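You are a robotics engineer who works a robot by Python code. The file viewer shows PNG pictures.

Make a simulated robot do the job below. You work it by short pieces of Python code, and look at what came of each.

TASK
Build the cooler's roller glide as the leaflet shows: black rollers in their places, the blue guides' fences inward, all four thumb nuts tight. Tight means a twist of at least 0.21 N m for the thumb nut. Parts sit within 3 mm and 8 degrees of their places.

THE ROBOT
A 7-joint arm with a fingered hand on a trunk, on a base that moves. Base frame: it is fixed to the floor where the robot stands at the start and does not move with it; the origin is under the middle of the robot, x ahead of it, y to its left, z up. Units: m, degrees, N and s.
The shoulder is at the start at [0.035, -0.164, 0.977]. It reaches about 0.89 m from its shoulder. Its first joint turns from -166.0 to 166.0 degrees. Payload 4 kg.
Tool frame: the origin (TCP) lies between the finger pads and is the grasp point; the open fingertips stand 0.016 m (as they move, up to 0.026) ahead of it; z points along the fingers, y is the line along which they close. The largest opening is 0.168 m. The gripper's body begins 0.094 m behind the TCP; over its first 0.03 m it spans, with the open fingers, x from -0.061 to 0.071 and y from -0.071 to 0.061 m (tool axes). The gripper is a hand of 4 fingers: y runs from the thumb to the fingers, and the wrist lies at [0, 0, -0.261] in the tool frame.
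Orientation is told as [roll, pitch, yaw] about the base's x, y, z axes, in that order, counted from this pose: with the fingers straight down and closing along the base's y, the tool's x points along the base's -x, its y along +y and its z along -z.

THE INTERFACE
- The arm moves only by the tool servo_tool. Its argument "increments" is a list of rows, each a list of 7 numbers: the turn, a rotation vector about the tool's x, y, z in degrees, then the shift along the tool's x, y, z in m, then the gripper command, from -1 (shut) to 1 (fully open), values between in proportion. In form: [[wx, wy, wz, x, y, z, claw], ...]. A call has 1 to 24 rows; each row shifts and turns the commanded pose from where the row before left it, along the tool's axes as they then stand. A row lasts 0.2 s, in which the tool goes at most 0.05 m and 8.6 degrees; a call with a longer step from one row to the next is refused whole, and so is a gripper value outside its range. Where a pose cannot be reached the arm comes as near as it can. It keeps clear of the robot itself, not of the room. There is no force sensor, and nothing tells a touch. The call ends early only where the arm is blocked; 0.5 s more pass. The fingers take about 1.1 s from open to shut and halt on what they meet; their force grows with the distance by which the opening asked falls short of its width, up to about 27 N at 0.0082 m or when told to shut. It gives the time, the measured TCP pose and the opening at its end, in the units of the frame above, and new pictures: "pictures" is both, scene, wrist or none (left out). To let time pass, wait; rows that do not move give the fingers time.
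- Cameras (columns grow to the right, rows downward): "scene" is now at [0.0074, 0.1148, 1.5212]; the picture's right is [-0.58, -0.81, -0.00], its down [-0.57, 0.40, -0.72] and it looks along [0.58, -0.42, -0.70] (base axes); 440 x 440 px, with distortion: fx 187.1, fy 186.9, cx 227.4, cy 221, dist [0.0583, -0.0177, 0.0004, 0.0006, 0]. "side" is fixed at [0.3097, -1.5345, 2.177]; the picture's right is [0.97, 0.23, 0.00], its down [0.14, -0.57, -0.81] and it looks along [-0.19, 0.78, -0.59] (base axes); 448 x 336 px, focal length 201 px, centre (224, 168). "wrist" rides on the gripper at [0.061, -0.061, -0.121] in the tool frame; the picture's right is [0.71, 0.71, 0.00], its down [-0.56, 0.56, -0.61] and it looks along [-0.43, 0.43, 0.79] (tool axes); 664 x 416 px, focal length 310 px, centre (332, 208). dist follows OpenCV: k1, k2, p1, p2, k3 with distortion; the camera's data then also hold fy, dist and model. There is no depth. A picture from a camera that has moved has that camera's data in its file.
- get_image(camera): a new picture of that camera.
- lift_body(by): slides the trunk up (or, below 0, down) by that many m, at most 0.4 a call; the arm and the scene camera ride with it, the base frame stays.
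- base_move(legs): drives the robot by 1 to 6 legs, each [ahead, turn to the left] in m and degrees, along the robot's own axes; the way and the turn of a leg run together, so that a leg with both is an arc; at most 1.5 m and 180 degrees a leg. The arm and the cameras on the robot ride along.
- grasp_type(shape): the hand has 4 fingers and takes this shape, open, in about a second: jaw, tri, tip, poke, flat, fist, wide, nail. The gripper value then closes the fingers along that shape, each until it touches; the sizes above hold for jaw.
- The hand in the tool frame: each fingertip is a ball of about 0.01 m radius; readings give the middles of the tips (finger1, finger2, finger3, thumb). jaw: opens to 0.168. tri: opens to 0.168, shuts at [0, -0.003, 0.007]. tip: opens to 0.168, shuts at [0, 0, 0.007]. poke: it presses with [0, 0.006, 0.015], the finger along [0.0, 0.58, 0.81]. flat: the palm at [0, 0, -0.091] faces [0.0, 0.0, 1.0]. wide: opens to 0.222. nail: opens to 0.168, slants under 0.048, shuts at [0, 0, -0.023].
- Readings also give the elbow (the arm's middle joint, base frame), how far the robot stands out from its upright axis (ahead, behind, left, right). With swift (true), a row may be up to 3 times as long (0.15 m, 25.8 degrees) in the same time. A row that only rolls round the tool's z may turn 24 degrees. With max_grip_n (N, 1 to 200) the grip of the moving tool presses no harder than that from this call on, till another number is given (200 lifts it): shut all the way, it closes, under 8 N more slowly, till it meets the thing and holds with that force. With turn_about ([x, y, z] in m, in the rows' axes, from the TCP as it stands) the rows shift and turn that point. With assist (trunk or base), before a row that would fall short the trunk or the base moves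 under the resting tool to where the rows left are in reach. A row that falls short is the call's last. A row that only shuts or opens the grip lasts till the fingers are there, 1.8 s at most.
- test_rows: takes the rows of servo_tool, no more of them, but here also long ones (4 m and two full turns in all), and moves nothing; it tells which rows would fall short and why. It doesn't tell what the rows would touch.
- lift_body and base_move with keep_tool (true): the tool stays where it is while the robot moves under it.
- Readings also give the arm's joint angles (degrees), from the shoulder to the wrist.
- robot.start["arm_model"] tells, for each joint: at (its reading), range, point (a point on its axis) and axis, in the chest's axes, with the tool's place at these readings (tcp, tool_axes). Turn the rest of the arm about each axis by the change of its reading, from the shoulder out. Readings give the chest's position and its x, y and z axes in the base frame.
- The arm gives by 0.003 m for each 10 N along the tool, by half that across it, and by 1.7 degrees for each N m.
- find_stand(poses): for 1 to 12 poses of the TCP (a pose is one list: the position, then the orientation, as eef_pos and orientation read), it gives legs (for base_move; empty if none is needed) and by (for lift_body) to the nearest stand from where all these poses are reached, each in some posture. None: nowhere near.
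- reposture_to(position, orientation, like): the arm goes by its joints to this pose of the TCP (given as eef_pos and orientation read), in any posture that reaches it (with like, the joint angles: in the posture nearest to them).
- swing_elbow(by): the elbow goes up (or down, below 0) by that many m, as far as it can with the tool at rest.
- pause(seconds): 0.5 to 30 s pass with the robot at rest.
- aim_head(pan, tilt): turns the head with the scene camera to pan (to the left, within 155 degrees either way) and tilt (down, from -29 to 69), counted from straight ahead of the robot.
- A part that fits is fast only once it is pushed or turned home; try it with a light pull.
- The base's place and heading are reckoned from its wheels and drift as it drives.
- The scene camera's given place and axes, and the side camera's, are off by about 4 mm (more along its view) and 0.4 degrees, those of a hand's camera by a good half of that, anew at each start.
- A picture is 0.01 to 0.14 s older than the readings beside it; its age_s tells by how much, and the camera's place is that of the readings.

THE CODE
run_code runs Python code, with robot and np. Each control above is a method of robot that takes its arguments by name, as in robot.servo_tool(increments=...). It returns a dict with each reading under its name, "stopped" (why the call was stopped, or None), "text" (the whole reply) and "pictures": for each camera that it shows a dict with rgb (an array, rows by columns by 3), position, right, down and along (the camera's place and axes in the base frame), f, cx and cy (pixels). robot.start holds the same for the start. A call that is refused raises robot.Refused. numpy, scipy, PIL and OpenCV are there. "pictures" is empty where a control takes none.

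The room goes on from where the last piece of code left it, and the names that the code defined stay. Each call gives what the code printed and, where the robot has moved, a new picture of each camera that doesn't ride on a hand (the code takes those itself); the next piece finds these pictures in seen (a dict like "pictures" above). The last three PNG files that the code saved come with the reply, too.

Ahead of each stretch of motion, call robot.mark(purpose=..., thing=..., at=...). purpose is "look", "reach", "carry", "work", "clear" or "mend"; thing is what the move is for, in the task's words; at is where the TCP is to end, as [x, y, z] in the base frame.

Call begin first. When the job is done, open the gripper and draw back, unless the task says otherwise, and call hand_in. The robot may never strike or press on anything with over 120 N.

Request:
begin()

```text
The code runs in /workdir/runs/start0.
time_s: 0.0
eef_pos: [0.2608, -0.3319, 1.1787]
orientation: [0.1, 0.0, 0.0]
opening: 0.1678
shape: jaw
fingertips: [[0.0931, 0.0, 0.0073], [0.0001, 0.0929, 0.0069], [-0.0933, 0.0002, 0.0069], [0.0, -0.0931, 0.0065]]
joint angles: [98.8, -62.2, -3.8, 76.4, 0.0, 107.4, -126.6]
elbow: [0.0533, -0.1727, 1.3218]
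trunk travel left (down, up): [-0.541, 0.049]
robot x, y, heading: [0.0054, 0.0055, 0.2]
stands out: [0.365, 0.255, 0.267, 0.437]
chest position: [0.0004, -0.0005, 1.0574]
chest axes: [[1.0, 0.0, 0.0], [0.0, 1.0, 0.0001], [0.0, -0.0001, 1.0]]
head pan, tilt: [-35.5, 44.2]
at 0 s; pictures: scene, side
```

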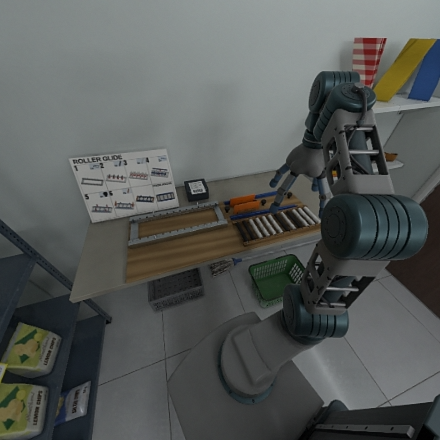

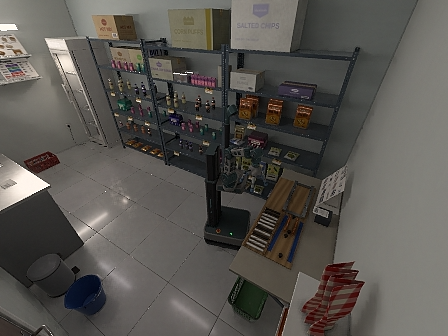

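```python
from PIL import Image
import cv2, json
s=robot.start
print(s.keys())
for k,v in s.items():
    if k not in('pictures','text'): print(k,v)
def save(p,name,scale=1,box=None):
    im=Image.fromarray(p['rgb'] if isinstance(p,dict) else p)
    if box: im=im.crop(box)
    im=im.resize((int(im.width*scale),int(im.height*scale)),Image.LANCZOS)
    im.save(name)
p=s['pictures']['scene']
print({k:v for k,v in p.items() if k!='rgb'})
save(p,'a.png',4,(60,130,340,300))
r=robot.get_image(camera='wrist')
print(r.keys())
w=r['pictures']['wrist']
print({k:v for k,v in w.items() if k!='rgb'})
save(w,'w.png',2)
save(s['pictures']['side'],'b.png',6,(210,150,360,300))
```

```text
dict_keys(['stopped', 'text', 'time_s', 'eef_pos', 'orientation', 'opening', 'shape', 'fingertips', 'joint angles', 'elbow', 'trunk travel left (down, up)', 'robot x, y, heading', 'stands out', 'chest position', 'chest axes', 'head pan, tilt', 'pictures', 'arm_model'])
stopped None
time_s 0.0
eef_pos [0.2608, -0.3319, 1.1787]
orientation [0.1, 0.0, 0.0]
opening 0.1678
shape jaw
fingertips [[0.0931, 0.0, 0.0073], [0.0001, 0.0929, 0.0069], [-0.0933, 0.0002, 0.0069], [0.0, -0.0931, 0.0065]]
joint angles [98.8, -62.2, -3.8, 76.4, 0.0, 107.4, -126.6]
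elbow [0.0533, -0.1727, 1.3218]
trunk travel left (down, up) [-0.541, 0.049]
robot x, y, heading [0.0054, 0.0055, 0.2]
stands out [0.365, 0.255, 0.267, 0.437]
chest position [0.0004, -0.0005, 1.0574]
chest axes [[1.0, 0.0, 0.0], [0.0, 1.0, 0.0001], [0.0, -0.0001, 1.0]]
head pan, tilt [-35.5, 44.2]
arm_model {'at': [98.75, -62.21, -3.79, 76.38, 0.04, 107.41, -126.6], 'range': [[-164.0, 164.0], [-135.0, 135.0], [-84.0, 118.0], [2.0, 147.0], [-84.0, 84.0], [-115.0, 115.0], [-172.0, 172.0]], 'point': [[0.06, 0.0001, -0.1597], [0.0348, -0.164, -0.0797], [0.0348, -0.164, 0.0001], [0.0497, -0.175, 0.2641], [0.2032, -0.2888, 0.3617], [0.2606, -0.3314, 0.3841], [0.2606, -0.3314, 0.3141]], 'axis': [[0.0, -0.0001, -1.0], [0.0, -0.0001, -1.0], [0.5955, 0.8034, -0.0001], [0.5955, 0.8034, -0.0001], [0.2403, -0.1782, -0.9542], [0.596, 0.803, 0.0001], [0.0001, 0.0001, -1.0]], 'slides': [False, False, False, False, False, False, False], 'tcp': [0.2606, -0.3314, 0.1233], 'tool_axes': [[-1.0, -0.0002, -0.0001], [-0.0002, 1.0, 0.0001], [0.0001, 0.0001, -1.0]]}
{'position': array([0.0074, 0.1148, 1.5212]), 'right': array([-5.804e-01, -8.143e-01, -1.000e-04]), 'down': array([-0.5674,  0.4044, -0.7173]), 'along': array([ 0.5841, -0.4163, -0.6968]), 'f': 187.1, 'cx': 227.4, 'cy': 221.0, 'fy': 186.9, 'dist': array([ 0.0583, -0.0177,  0.0004,  0.0006,  0.    ]), 'model': 'radial', 'age_s': 0.04}
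dict_keys(['stopped', 'text', 'taken', 'pictures'])
{'position': array([ 0.1995, -0.3914,  1.3008]), 'right': array([-0.7078,  0.7064,  0.0028]), 'down': array([0.5583, 0.5569, 0.6149]), 'along': array([ 0.4328,  0.4367, -0.7886]), 'f': 310.1, 'cx': 332.0, 'cy': 208.0, 'age_s': 0.033}
at 0 s; pictures: a.png, w.png, b.png
```

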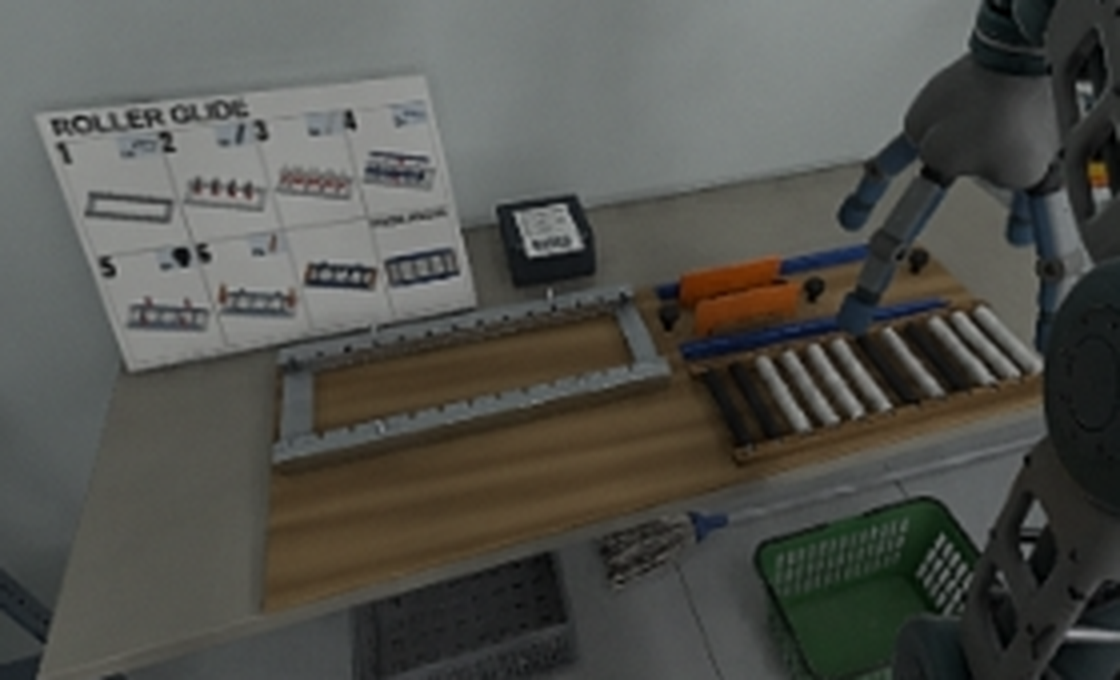

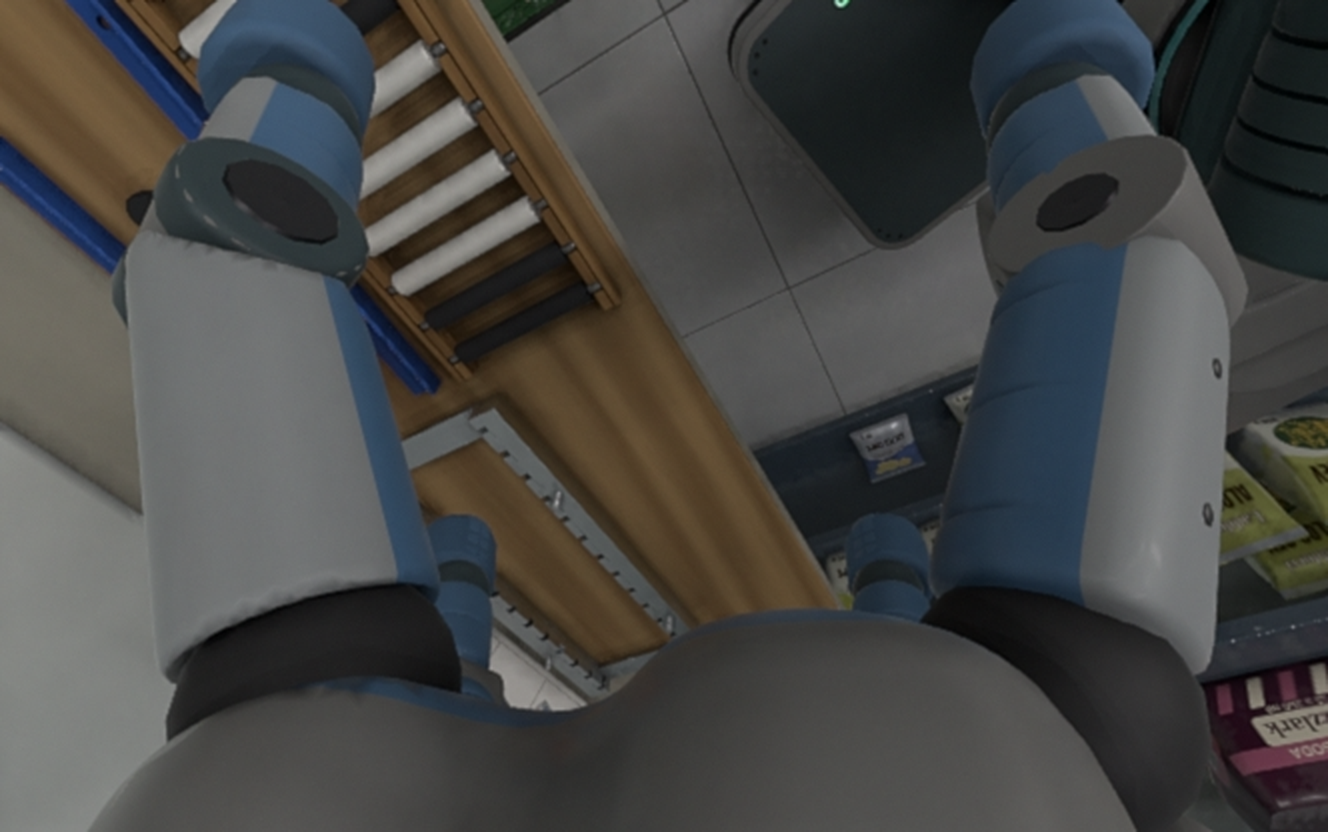

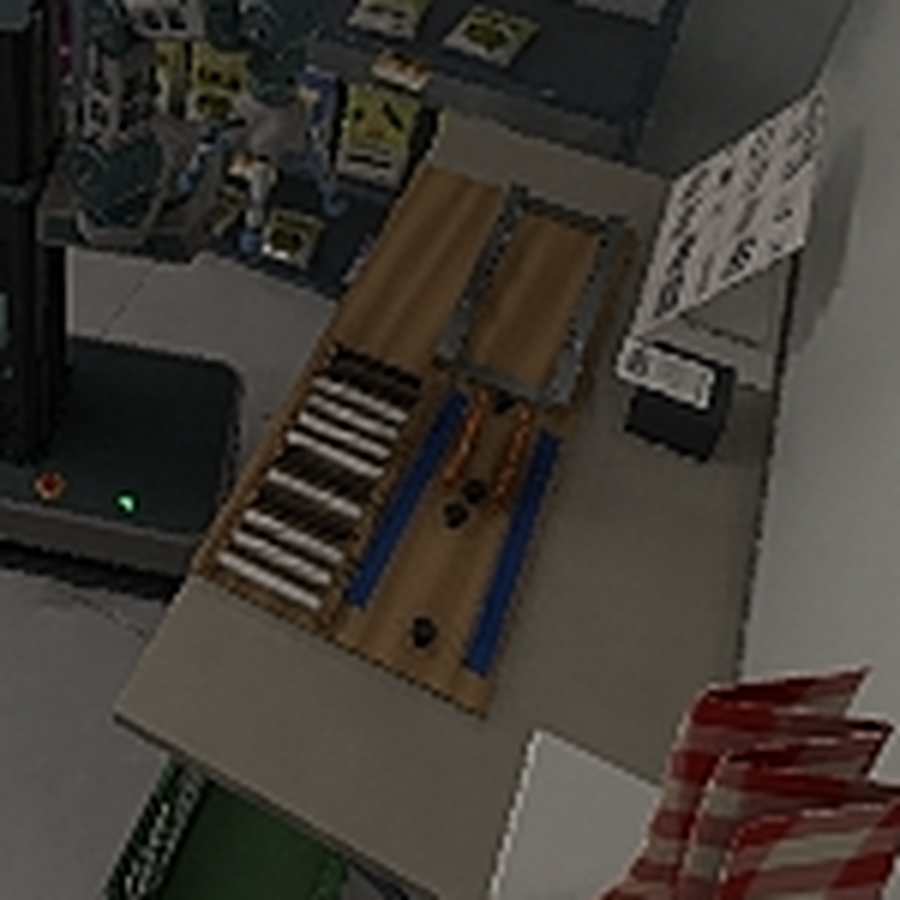

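```python
from scipy.spatial.transform import Rotation as Rot
np.set_printoptions(precision=4,suppress=True,linewidth=150)
def camR(p):
    M=np.stack([p['right'],p['down'],p['along']],1).astype(float)
    u,_,vt=np.linalg.svd(M); return u@vt
def Kd(p):
    K=np.array([[p['f'],0,p['cx']],[0,p.get('fy',p['f']),p['cy']],[0,0,1.]])
    return K,np.array(p.get('dist',np.zeros(5)),float)
def ray(p,uv):
    K,d=Kd(p)
    n=cv2.undistortPoints(np.array(uv,float).reshape(-1,1,2),K,d).reshape(-1,2)
    v=np.c_[n,np.ones(len(n))]@camR(p).T
    v/=np.linalg.norm(v,axis=1)[:,None]
    return v if np.ndim(uv)>1 else v[0]
def proj(p,X):
    K,d=Kd(p); X=np.array(X,float)
    c=(X.reshape(-1,3)-p['position'])@camR(p)
    uv=cv2.projectPoints(c,np.zeros(3),np.zeros(3),K,d)[0].reshape(-1,2)
    return uv if X.ndim>1 else uv[0]
def onz(p,uv,z):
    v=ray(p,uv); t=(z-p['position'][2])/v[...,2]
    return p['position']+v*(t[...,None] if v.ndim>1 else t)
def tri(obs):
    A=np.zeros((3,3));b=np.zeros(3)
    for p,uv in obs:
        v=ray(p,uv);M=np.eye(3)-np.outer(v,v);A+=M;b+=M@p['position']
    X=np.linalg.solve(A,b)
    return X,[np.round(proj(p,X)-uv,1) for p,uv in obs]
S0=s['pictures']['scene'];D0=s['pictures']['side'];W0=w
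def c(x,y,sc,x0,y0): return ((x+.5)/sc-.5+x0,(y+.5)/sc-.5+y0)
# frame near right corner; rack near-left corner; table corner
print(tri([(S0,c(668,366,4,60,130)),(W0,c(492,408,2,0,0)),(D0,c(437,358,6,210,150))]))
print(tri([(S0,c(738,460,4,60,130)),(W0,c(612,305,2,0,0)),(D0,c(330,345,6,210,150))]))
print(tri([(S0,c(263,608,4,60,130)),(D0,c(428,167,6,210,150))]))
print(tri([(S0,c(35,112,4,60,130)),(D0,c(822,92,6,210,150))]))
print(tri([(S0,c(424,75,4,60,130)),(D0,c(805,245,6,210,150))]))
print(tri([(S0,c(477,305,4,60,130)),(D0,c(618,372,6,210,150))]))
print(tri([(S0,c(128,372,4,60,130)),(D0,c(670,185,6,210,150))]))
print(tri([(S0,c(917,260,4,60,130)),(D0,c(424,631,6,210,150))]))
save(S0,'a.png',10,(62,140,190,230))
```

```text
(array([ 0.5318, -0.2663,  0.8786]), [array([2. , 1.8]), array([-0.1,  1.7]), array([ 1.1, -0.4])])
(array([ 0.3861, -0.2563,  0.8587]), [array([1.7, 1. ]), array([ 2.2, -2.9]), array([ 1.6, -0.5])])
(array([0.5172, 0.2184, 0.8478]), [array([1.9, 1.4]), array([ 0.7, -0.5])])
(array([1.066 , 0.2115, 1.1152]), [array([3.6, 2.8]), array([ 0.8, -1.5])])
(array([ 0.9543, -0.181 ,  1.1121]), [array([1. , 1.1]), array([ 0.6, -0.6])])
(array([ 0.8176, -0.1518,  0.8212]), [array([4.2, 3.7]), array([ 2.8, -2.2])])
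(array([0.9236, 0.2623, 0.8565]), [array([2.6, 1.8]), array([ 0.9, -1. ])])
(array([ 0.5179, -0.6925,  0.8687]), [array([1.1, 0.8]), array([ 1. , -0.3])])
at 0 s; pictures: a.png
```

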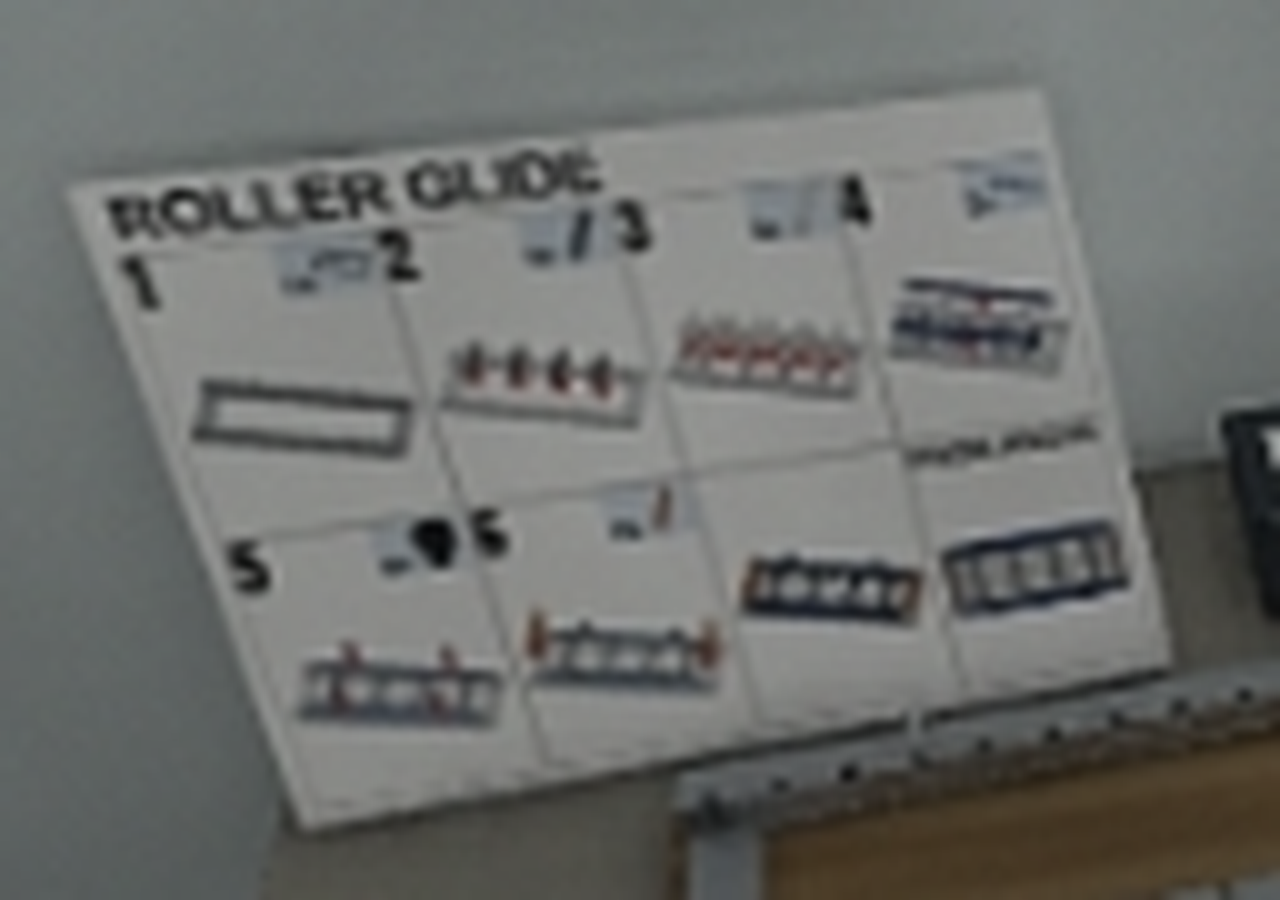

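```python
R0=np.diag([-1.,1,-1])
def Rori(o): return Rot.from_euler('xyz',o,degrees=True).as_matrix()@R0
def oriR(R): return Rot.from_matrix(R@R0).as_euler('xyz',degrees=True)
def ortho(p,z,ctr,ang,wid,hei,ppm=2000,name=None,grid=0.05):
    # top view: image right = direction ang-90 (robot's right), image up = direction ang
    a=np.radians(ang);up=np.array([np.cos(a),np.sin(a)]);rt=np.array([np.sin(a),-np.cos(a)])
    W=int(wid*ppm);H=int(hei*ppm)
    u,v=np.meshgrid((np.arange(W)-W/2)/ppm,(H/2-np.arange(H))/ppm)
    X=np.stack([ctr[0]+u*rt[0]+v*up[0],ctr[1]+u*rt[1]+v*up[1],np.full_like(u,z)],-1)
    cc=(X-p['position'])@camR(p)
    K,d=Kd(p);x=cc[...,0]/cc[...,2];y=cc[...,1]/cc[...,2];r2=x*x+y*y
    k=1+d[0]*r2+d[1]*r2*r2
    xd=x*k+2*d[2]*x*y+d[3]*(r2+2*x*x);yd=y*k+d[2]*(r2+2*y*y)+2*d[3]*x*y
    mx=(K[0,0]*xd+K[0,2]).astype(np.float32);my=(K[1,1]*yd+K[1,2]).astype(np.float32)
    mx[(cc[...,2]<=0)|(r2>3.5)]=-10
    im=cv2.remap(p['rgb'],mx,my,cv2.INTER_CUBIC)
    if name: Image.fromarray(im).save(name)
    return im
def gam(im,g=0.7): return (255*(im/255.)**g).astype(np.uint8)
im=ortho(S0,0.86,(0.6,-0.22),-15,1.2,0.7,1100);Image.fromarray(gam(im)).save('a.png')
im=ortho(W0,0.87,(0.45,-0.3),-15,0.6,0.4,2200);Image.fromarray(gam(im)).save('b.png')
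im=ortho(D0,0.86,(0.6,-0.22),-15,1.2,0.7,1100);Image.fromarray(gam(im)).save('c.png')
```

```text
at 0 s; pictures: a.png, b.png, c.png
```

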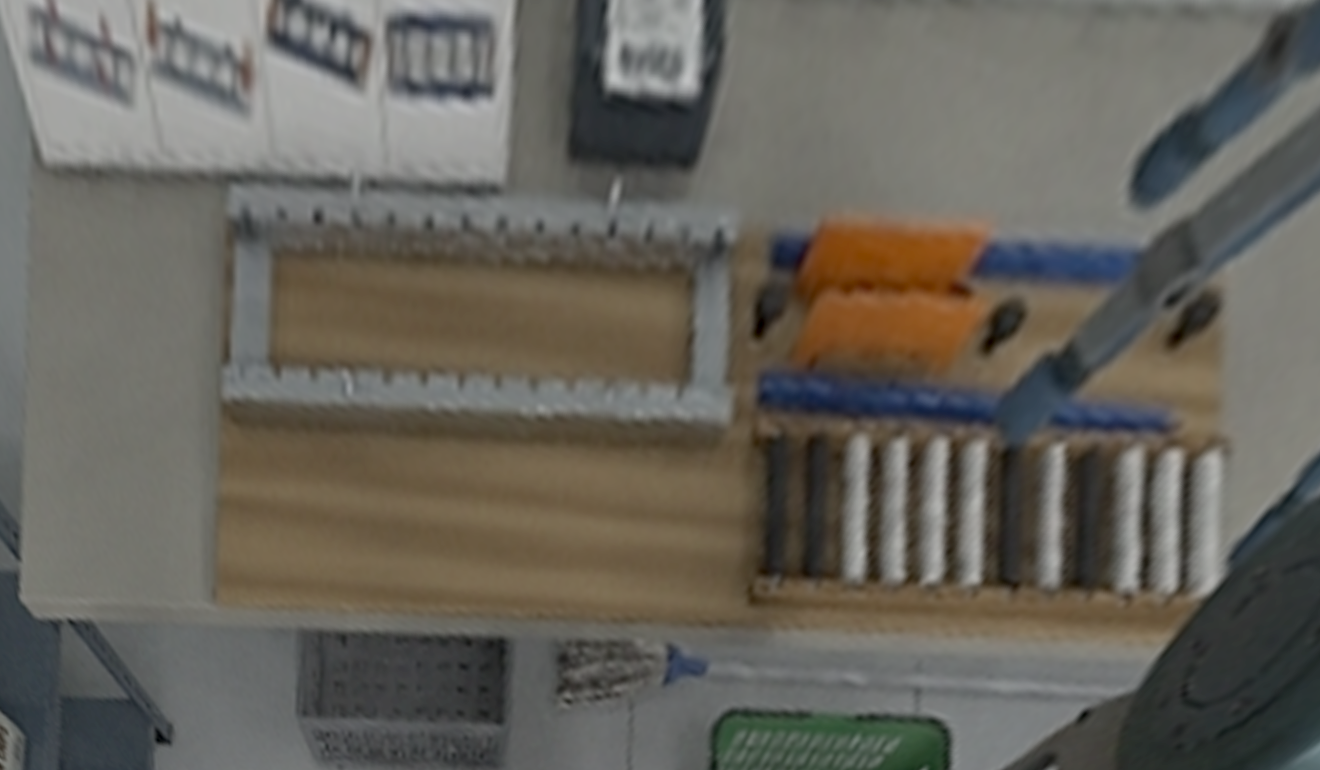

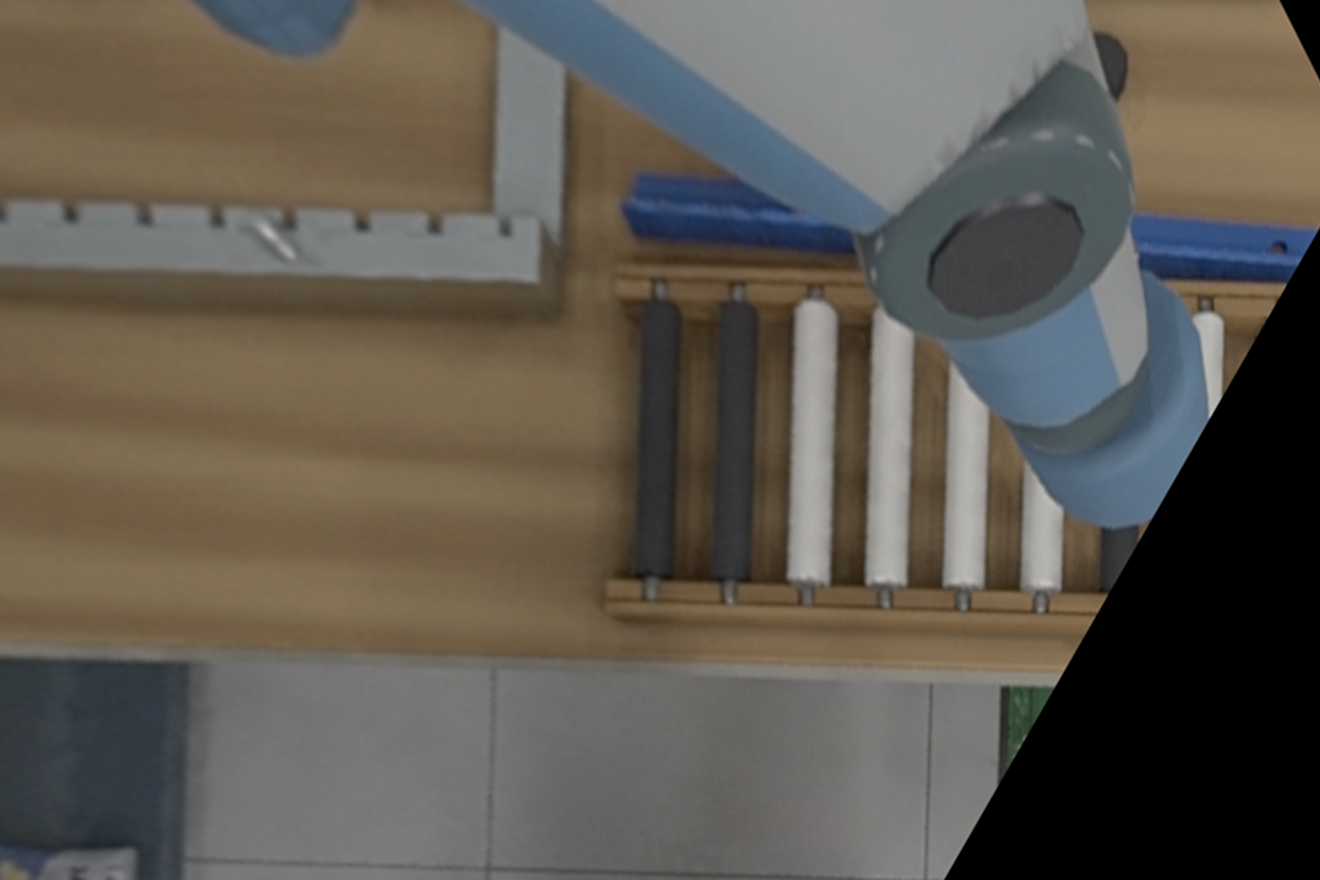

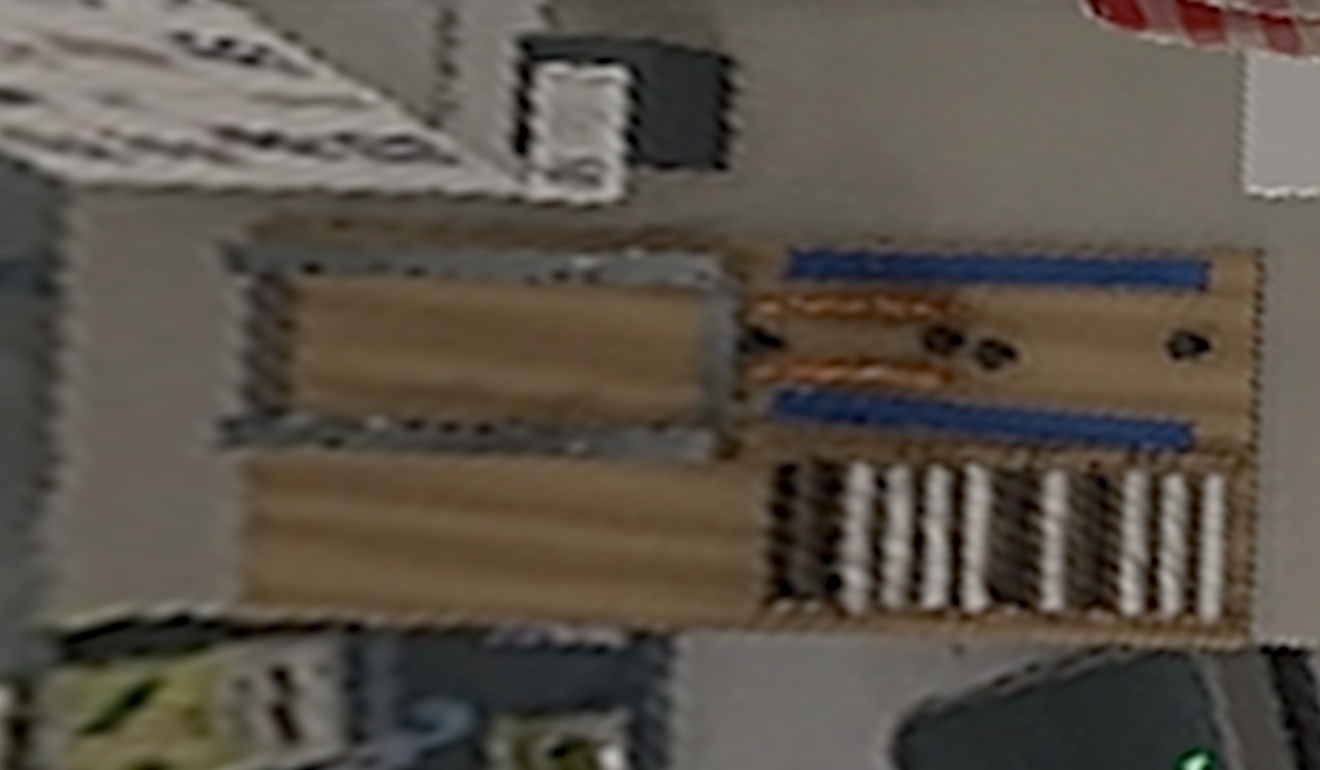

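```python
from scipy.spatial.transform import Slerp
class St: pass
G=St(); G.p=np.array(s['eef_pos']);G.R=Rori(s['orientation']);G.c=1.0;G.last=s
PICS={}
def dense(wps,p0,R0_,c0,vmax,wmax):
    # wps: list of (p,R,claw,blend radius) ; returns dense path param by time-like length
    P=[np.array(p0,float)];Rs=[R0_];C=[c0]
    for wp in wps:
        P.append(np.array(wp[0],float));Rs.append(wp[1] if wp[1] is not None else Rs[-1]);C.append(wp[2] if len(wp)>2 and wp[2] is not None else C[-1])
    return P,Rs,C
def plan(wps,v=0.04,wv=7.5,p0=None,Rs0=None,c0=None,smooth=0.0,vend=None,acc=0.016):
    P,Rs,C=dense(wps,G.p if p0 is None else p0,G.R if Rs0 is None else Rs0,G.c if c0 is None else c0,v,wv)
    # dense samples, unit = one full-speed row
    pts=[P[0]];qs=[Rot.from_matrix(Rs[0]).as_quat()];cs=[C[0]];dt=0.02
    for i in range(1,len(P)):
        rv=Rot.from_matrix(Rs[i-1].T@Rs[i]).as_rotvec()
        L=max(np.linalg.norm(P[i]-P[i-1])/v,np.degrees(np.linalg.norm(rv))/wv,1e-3)
        n=max(1,int(round(L/dt)))
        for k in range(1,n+1):
            t=k/n;pts.append(P[i-1]+(P[i]-P[i-1])*t)
            q=(Rot.from_matrix(Rs[i-1])*Rot.from_rotvec(rv*t)).as_quat()
            if q@qs[-1]<0:q=-q
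            qs.append(q);cs.append(C[i-1]+(C[i]-C[i-1])*t)
    A=np.c_[np.array(pts),np.array(qs),np.array(cs)]
    if smooth>0:
        h=min(int(smooth/dt),len(A)-2)
        B=np.r_[2*A[0]-A[h:0:-1],A,2*A[-1]-A[-2:-h-2:-1]]
        k=np.ones(2*h+1)/(2*h+1)
        A=np.stack([np.convolve(B[:,j],k,'valid') for j in range(8)],1)
    T=(len(A)-1)*dt
    a=acc/v
    ve=a if vend is None else vend/v
    # speed profile
    ss=np.linspace(0,T,400);sp=np.minimum(1,np.minimum(np.sqrt((0.5*a)**2+2*a*ss),np.sqrt((0.5*ve)**2+2*ve*(T-ss))))
    tt=np.r_[0,np.cumsum(np.diff(ss)/(0.5*(sp[1:]+sp[:-1])))]
    n=max(1,int(np.ceil(tt[-1]-1e-6)))
    sk=np.interp(np.arange(1,n+1)*tt[-1]/n,tt,ss)
    out=[]
    for x in sk:
        r=np.array([np.interp(x,np.arange(len(A))*dt,A[:,j]) for j in range(8)])
        out.append((r[:3],Rot.from_quat(r[3:7]).as_matrix(),float(np.clip(r[7],-1,1))))
    return out
def torows(poses,p=None,R=None):
    p=G.p if p is None else p;R=G.R if R is None else R;rows=[]
    for q,Q,cl in poses:
        rows.append([*np.degrees(Rot.from_matrix(R.T@Q).as_rotvec()),*(R.T@(q-p)),cl]);p,R=q,Q
    return [[float(x) for x in r] for r in rows]
def report(r):
    G.last=r
    e=np.array(r['eef_pos'])-G.p;er=np.degrees(Rot.from_matrix(Rori(r['orientation'])@G.R.T).as_rotvec())
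    print('t',r['time_s'],'pos',r['eef_pos'],'ori',r['orientation'],'open',r['opening'],'err mm',np.round(e*1000,1),'deg',np.round(er,2),'J',r['joint angles'],'STOP:' if r['stopped'] else '',r['stopped'] or '')
def run(poses,pics=None,**kw):
    r=None
    for i in range(0,len(poses),24):
        ch=poses[i:i+24];rows=torows(ch);k=dict(kw)
        if pics and i+24>=len(poses):k['pictures']=pics
        r=robot.servo_tool(increments=rows,**k)
        G.p,G.R,G.c=ch[-1]
        if r['stopped']:
            report(r);print(r['text']);G.p=np.array(r['eef_pos']);G.R=Rori(r['orientation']);raise RuntimeError('stopped')
    report(r);return r
def test(poses):
    if len(poses)>24:
        idx=np.unique(np.linspace(0,len(poses)-1,24).round().astype(int));poses=[poses[i] for i in idx]
    r=robot.test_rows(increments=torows(poses));print(r['text']);return r
def snap(name,cam='wrist'):
    p=robot.get_image(camera=cam)['pictures'][cam];p['rd']=G.last;PICS[name]=p;return p
TH=-16.7
def Ry(a): return Rot.from_euler('y',a,degrees=True).as_matrix()
def Rz(a): return Rot.from_euler('z',a,degrees=True).as_matrix()
def Rx(a): return Rot.from_euler('x',a,degrees=True).as_matrix()
CAMT=np.array([0.061,-0.061,-0.121])
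CR=Rori(s['orientation']).T@camR(W0);print(CR)
def lookpose(cam,head,tilt):
    R=Rz(head)@Ry(-tilt)@Rz(-45)@R0
    return np.array(cam)-R@CAMT,R
def fakecam(p,R):
    M=R@CR
    return dict(position=p+R@CAMT,right=M[:,0],down=M[:,1],along=M[:,2],f=310.1,cx=332.,cy=208.)
leaf=np.array([(1.066,0.21,1.115),(0.954,-0.18,1.112),(0.83,-0.16,0.85),(0.93,0.25,0.85)])
pL,RL=lookpose((0.62,0.08,1.17),-16.7,37)
print(pL,oriR(RL),proj(fakecam(pL,RL),leaf))
pA,RA=lookpose((0.42,-0.16,1.22),-16.7,5)
print(pA,oriR(RA))
ps=plan([(pA,RA),(pL,RL)],smooth=1.5);print(len(ps));test(ps);
```

```text
[[ 0.7078 -0.5583 -0.4328]
 [ 0.7064  0.558   0.4354]
 [-0.0016 -0.6139  0.7894]]
[0.7557 0.0393 1.1253] [ 28.0506 -25.1853 -68.0879] [[531.7758 246.5177]
 [211.5327 244.8399]
 [178.545   -6.9295]
 [572.9106 -26.154 ]]
[ 0.5124 -0.1877  1.107 ] [  3.54    -3.5333 -61.8092]
19
every row is in reach
fingertips at the last pose, as now bent (base frame): [[0.728, 0.117, 1.081], [0.829, 0.087, 1.16], [0.791, -0.039, 1.161], [0.69, -0.009, 1.081]]
at 0 s; pictures: scene, side
```

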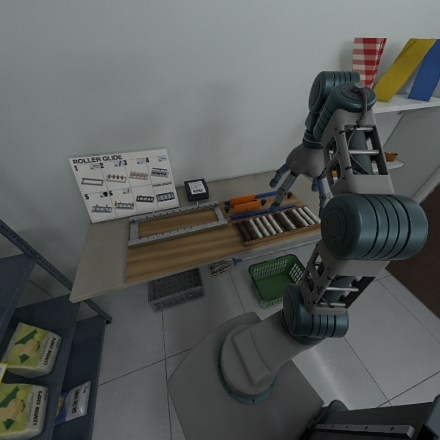

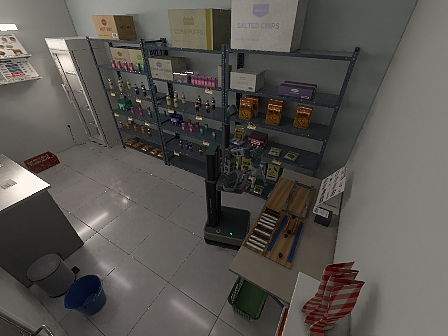

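```python
pL,RL=lookpose((0.62,0.065,1.17),-16.7,32)
robot.mark(purpose='look',thing='leaflet',at=[float(x) for x in pL])
r=robot.grasp_type(shape='nail');print(r['text']);G.last=r
w1=snap('w1')
r=run(plan([(pA,RA)]))
print(r['text'])
w2=snap('w2')
save(gam(w1['rgb']),'a.png',2);save(gam(w2['rgb']),'b.png',2)
```

```text
time_s: 0.9
eef_pos: [0.2608, -0.3319, 1.1787]
orientation: [0.1, 0.0, 0.0]
opening: 0.1678
shape: nail
fingertips: [[0.12, -0.0005, -0.0103], [0.0001, 0.0929, 0.0069], [-0.1194, 0.0002, -0.0106], [0.0, -0.0931, 0.0065]]
joint angles: [98.8, -62.2, -3.8, 76.4, 0.0, 107.4, -126.6]
elbow: [0.0533, -0.1727, 1.3218]
trunk travel left (down, up): [-0.541, 0.049]
robot x, y, heading: [0.0054, 0.0055, 0.2]
stands out: [0.394, 0.255, 0.267, 0.437]
chest position: [0.0004, -0.0005, 1.0574]
chest axes: [[1.0, 0.0, 0.0], [0.0, 1.0, 0.0001], [0.0, -0.0001, 1.0]]
head pan, tilt: [-35.5, 44.2]
t 3.5 pos [0.5129, -0.1877, 1.1097] ori [3.3, -3.5, -61.6] open 0.1678 err mm [0.5 0.  2.7] deg [-0.08  0.23  0.19] J [71.6, -63.5, 15.4, 67.8, -24.2, 92.1, -12.4]  
time_s: 3.5
eef_pos: [0.5129, -0.1877, 1.1097]
orientation: [3.3, -3.5, -61.6]
opening: 0.1678
shape: nail
fingertips: [[0.1244, 0.0001, -0.0134], [0.0001, 0.0929, 0.0069], [-0.1236, 0.0003, -0.0127], [0.0, -0.0931, 0.0065]]
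joint angles: [71.6, -63.5, 15.4, 67.8, -24.2, 92.1, -12.4]
elbow: [0.2148, -0.1705, 1.3028]
joints allow a turn about the tool's z of: [190.0, -190.0]
trunk travel left (down, up): [-0.541, 0.049]
robot x, y, heading: [0.0054, 0.0055, 0.2]
stands out: [0.609, 0.255, 0.267, 0.312]
chest position: [0.0003, -0.0006, 1.0577]
chest axes: [[1.0, 0.0, 0.0001], [0.0, 1.0, 0.0002], [-0.0001, -0.0002, 1.0]]
head pan, tilt: [-35.5, 44.2]
at 3 s; pictures: scene, side, a.png, b.png
```

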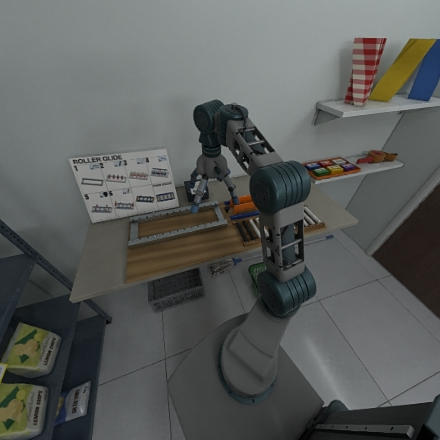

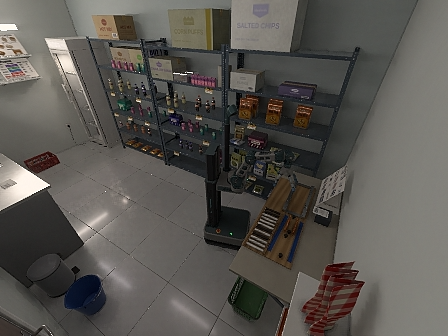

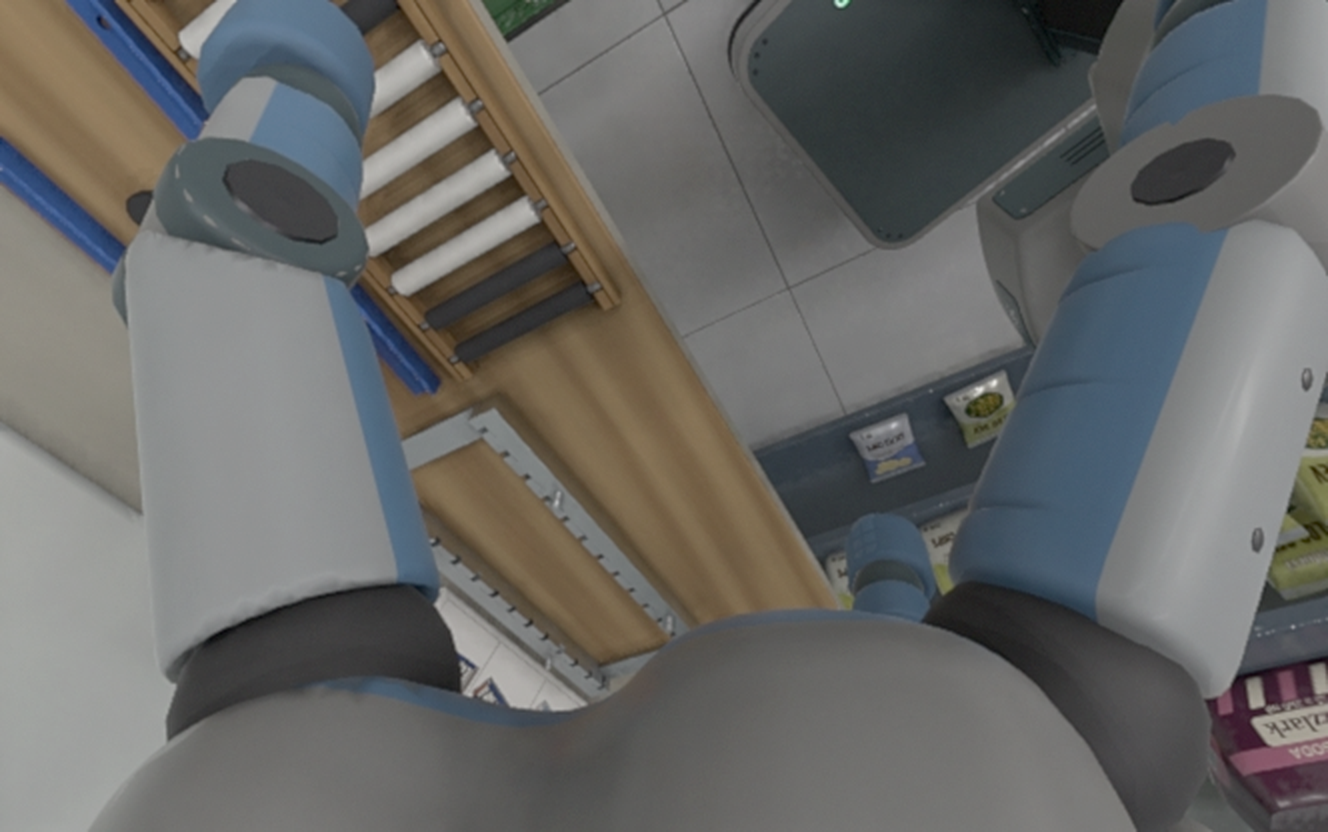

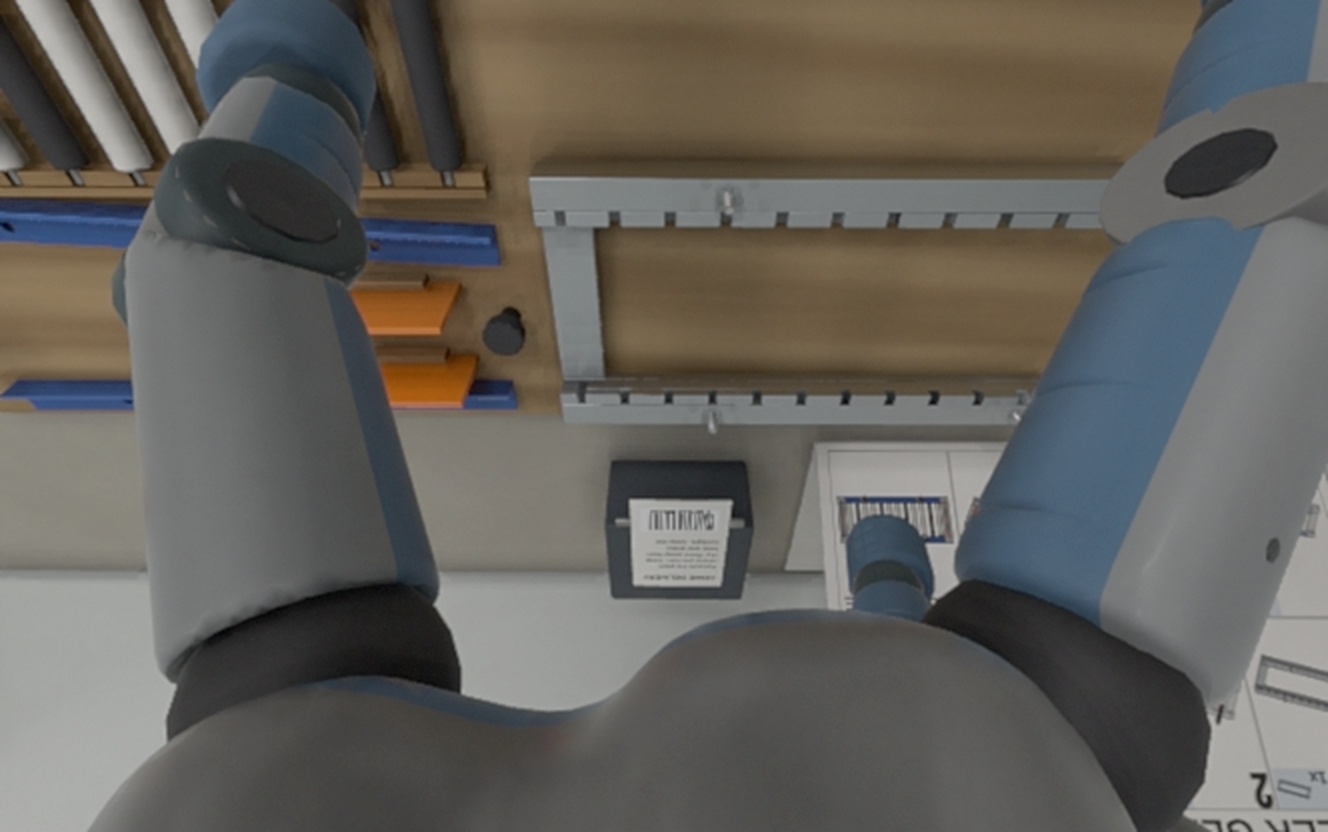

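```python
print(tri([(S0,c(477,305,4,60,130)),(w2,c(815,443,2,0,0))]))
pm,Rm=lookpose((0.53,-0.03,1.2),-16.7,17)
pL,RL=lookpose((0.63,0.065,1.16),-16.7,33)
print(proj(fakecam(pL,RL),leaf))
r=run(plan([(pm,Rm)]));w3=snap('w3')
r=run(plan([(pL,RL)]));w4=snap('w4')
save(gam(w3['rgb'])[::-1,::-1],'a.png',2);save(gam(w4['rgb'])[::-1,::-1],'b.png',2)
```

```text
(array([ 0.8422, -0.1428,  0.8308]), [array([0.6, 0.7]), array([1.3, 2.6])])
[[552.6112 275.486 ]
 [214.4481 273.652 ]
 [188.6705  19.3374]
 [584.0387   0.6258]]
t 5.3 pos [0.6417, -0.0637, 1.1122] ori [12.1, -12.1, -62.8] open 0.1678 err mm [-1.2  0.2  2.7] deg [-0.19  0.01  0.16] J [61.0, -68.2, 43.8, 22.8, -41.8, 100.4, 19.1]  
t 7.2 pos [0.7619, 0.0275, 1.1066] ori [24.5, -22.5, -66.4] open 0.1678 err mm [-0.5  2.2  1.1] deg [0.08 0.2  0.25] J [5.7, -7.1, 55.5, 1.8, -82.6, 99.7, 52.7]
at 7 s; pictures: scene, side, a.png, b.png
```

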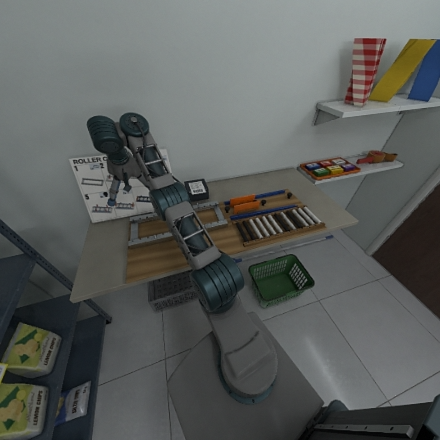

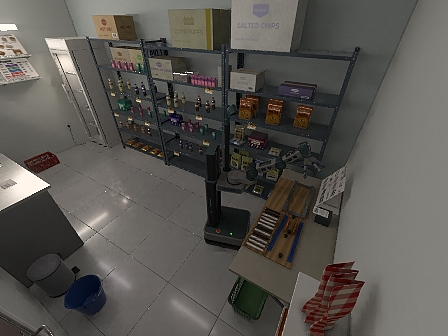

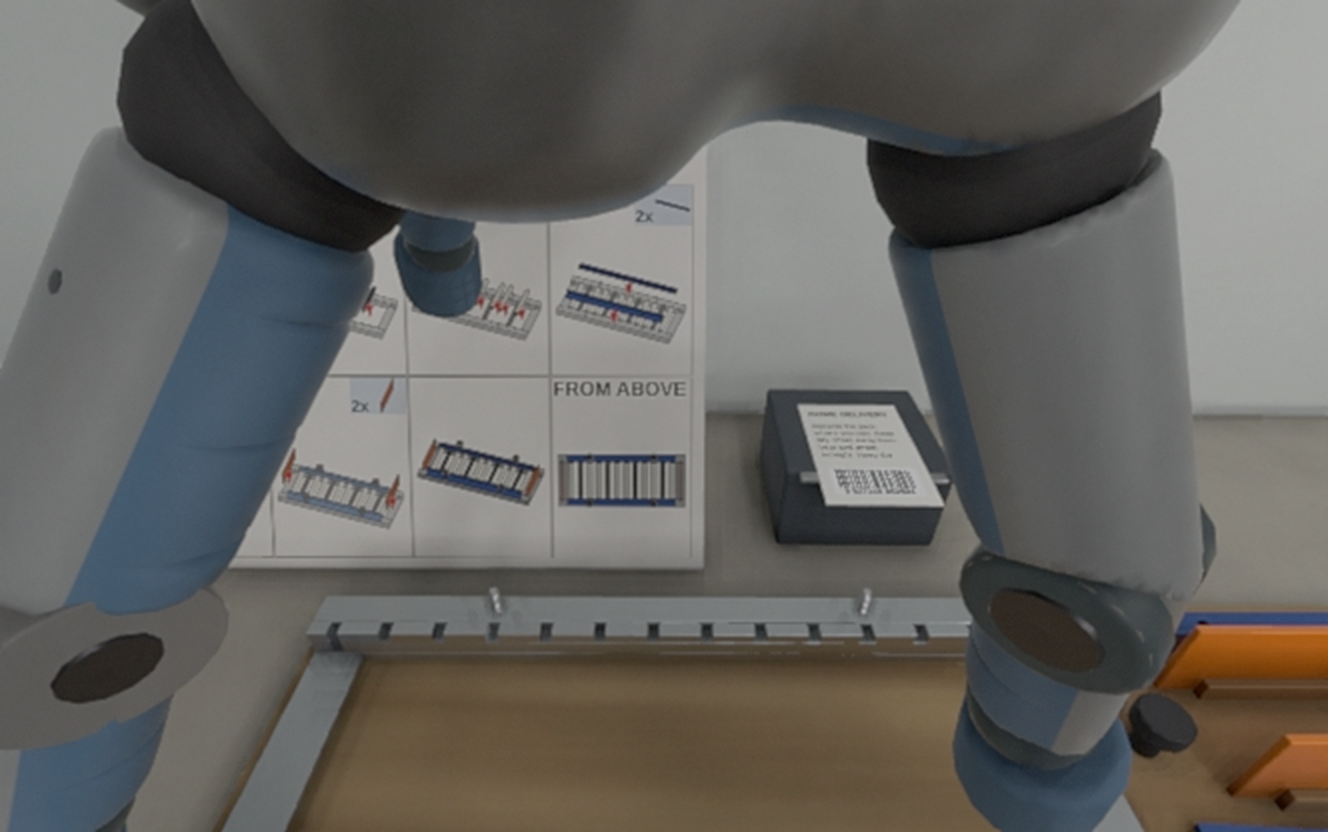

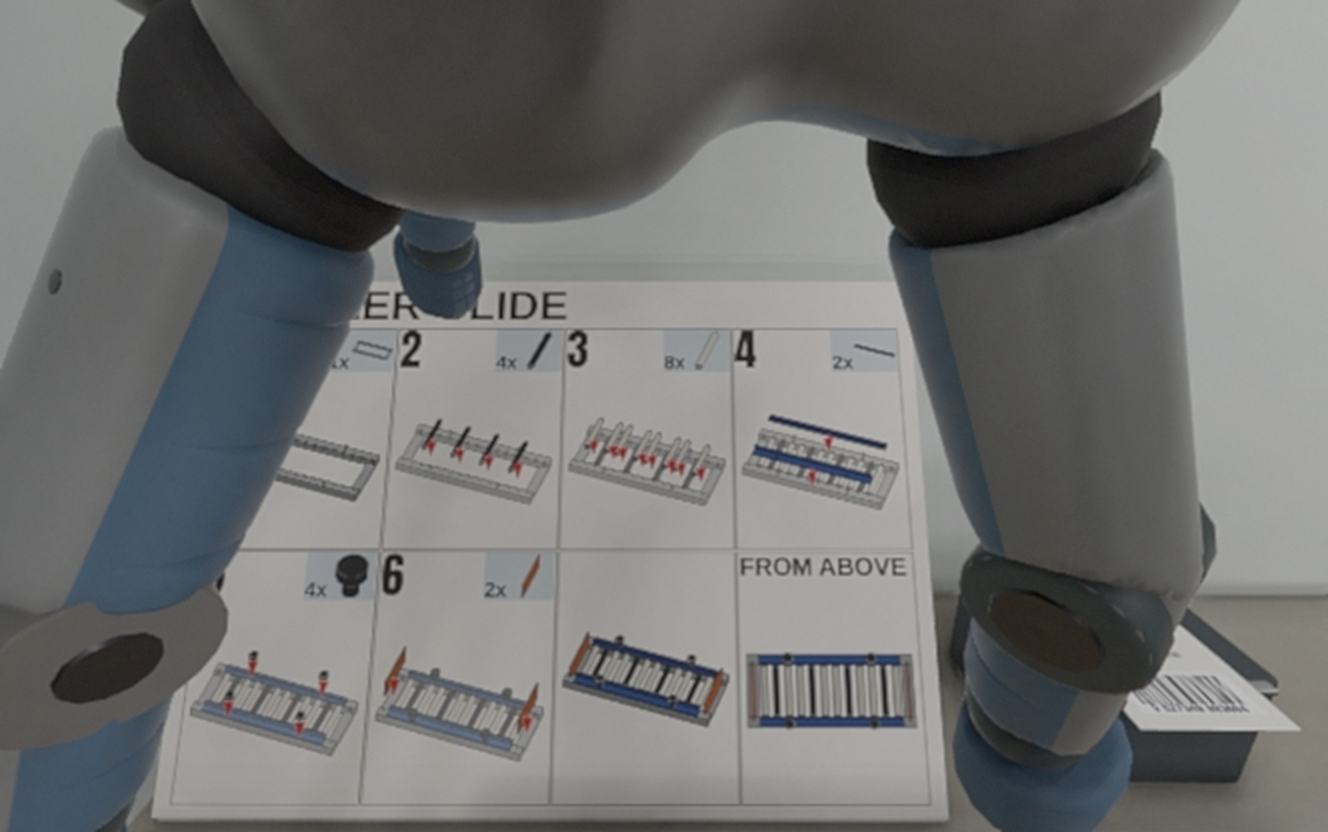

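```python
def snapN(name,cam='wrist',n=4):
    ps=[robot.get_image(camera=cam)['pictures'][cam] for _ in range(n)]
    p=dict(ps[-1]);p['rgb']=np.mean([q['rgb'] for q in ps],0).round().astype(np.uint8);p['rd']=G.last;PICS[name]=p;return p
w4=snapN('w4',n=6);S1=snapN('S1','scene',6)
f=gam(w4['rgb'])[::-1,::-1]
save(f,'a.png',7,(275,275,470,385));save(f,'b.png',5,(190,160,460,270));save(gam(S1['rgb']),'c.png',7,(180,175,340,260))
```

```text
at 7 s; pictures: a.png, b.png, c.png
```

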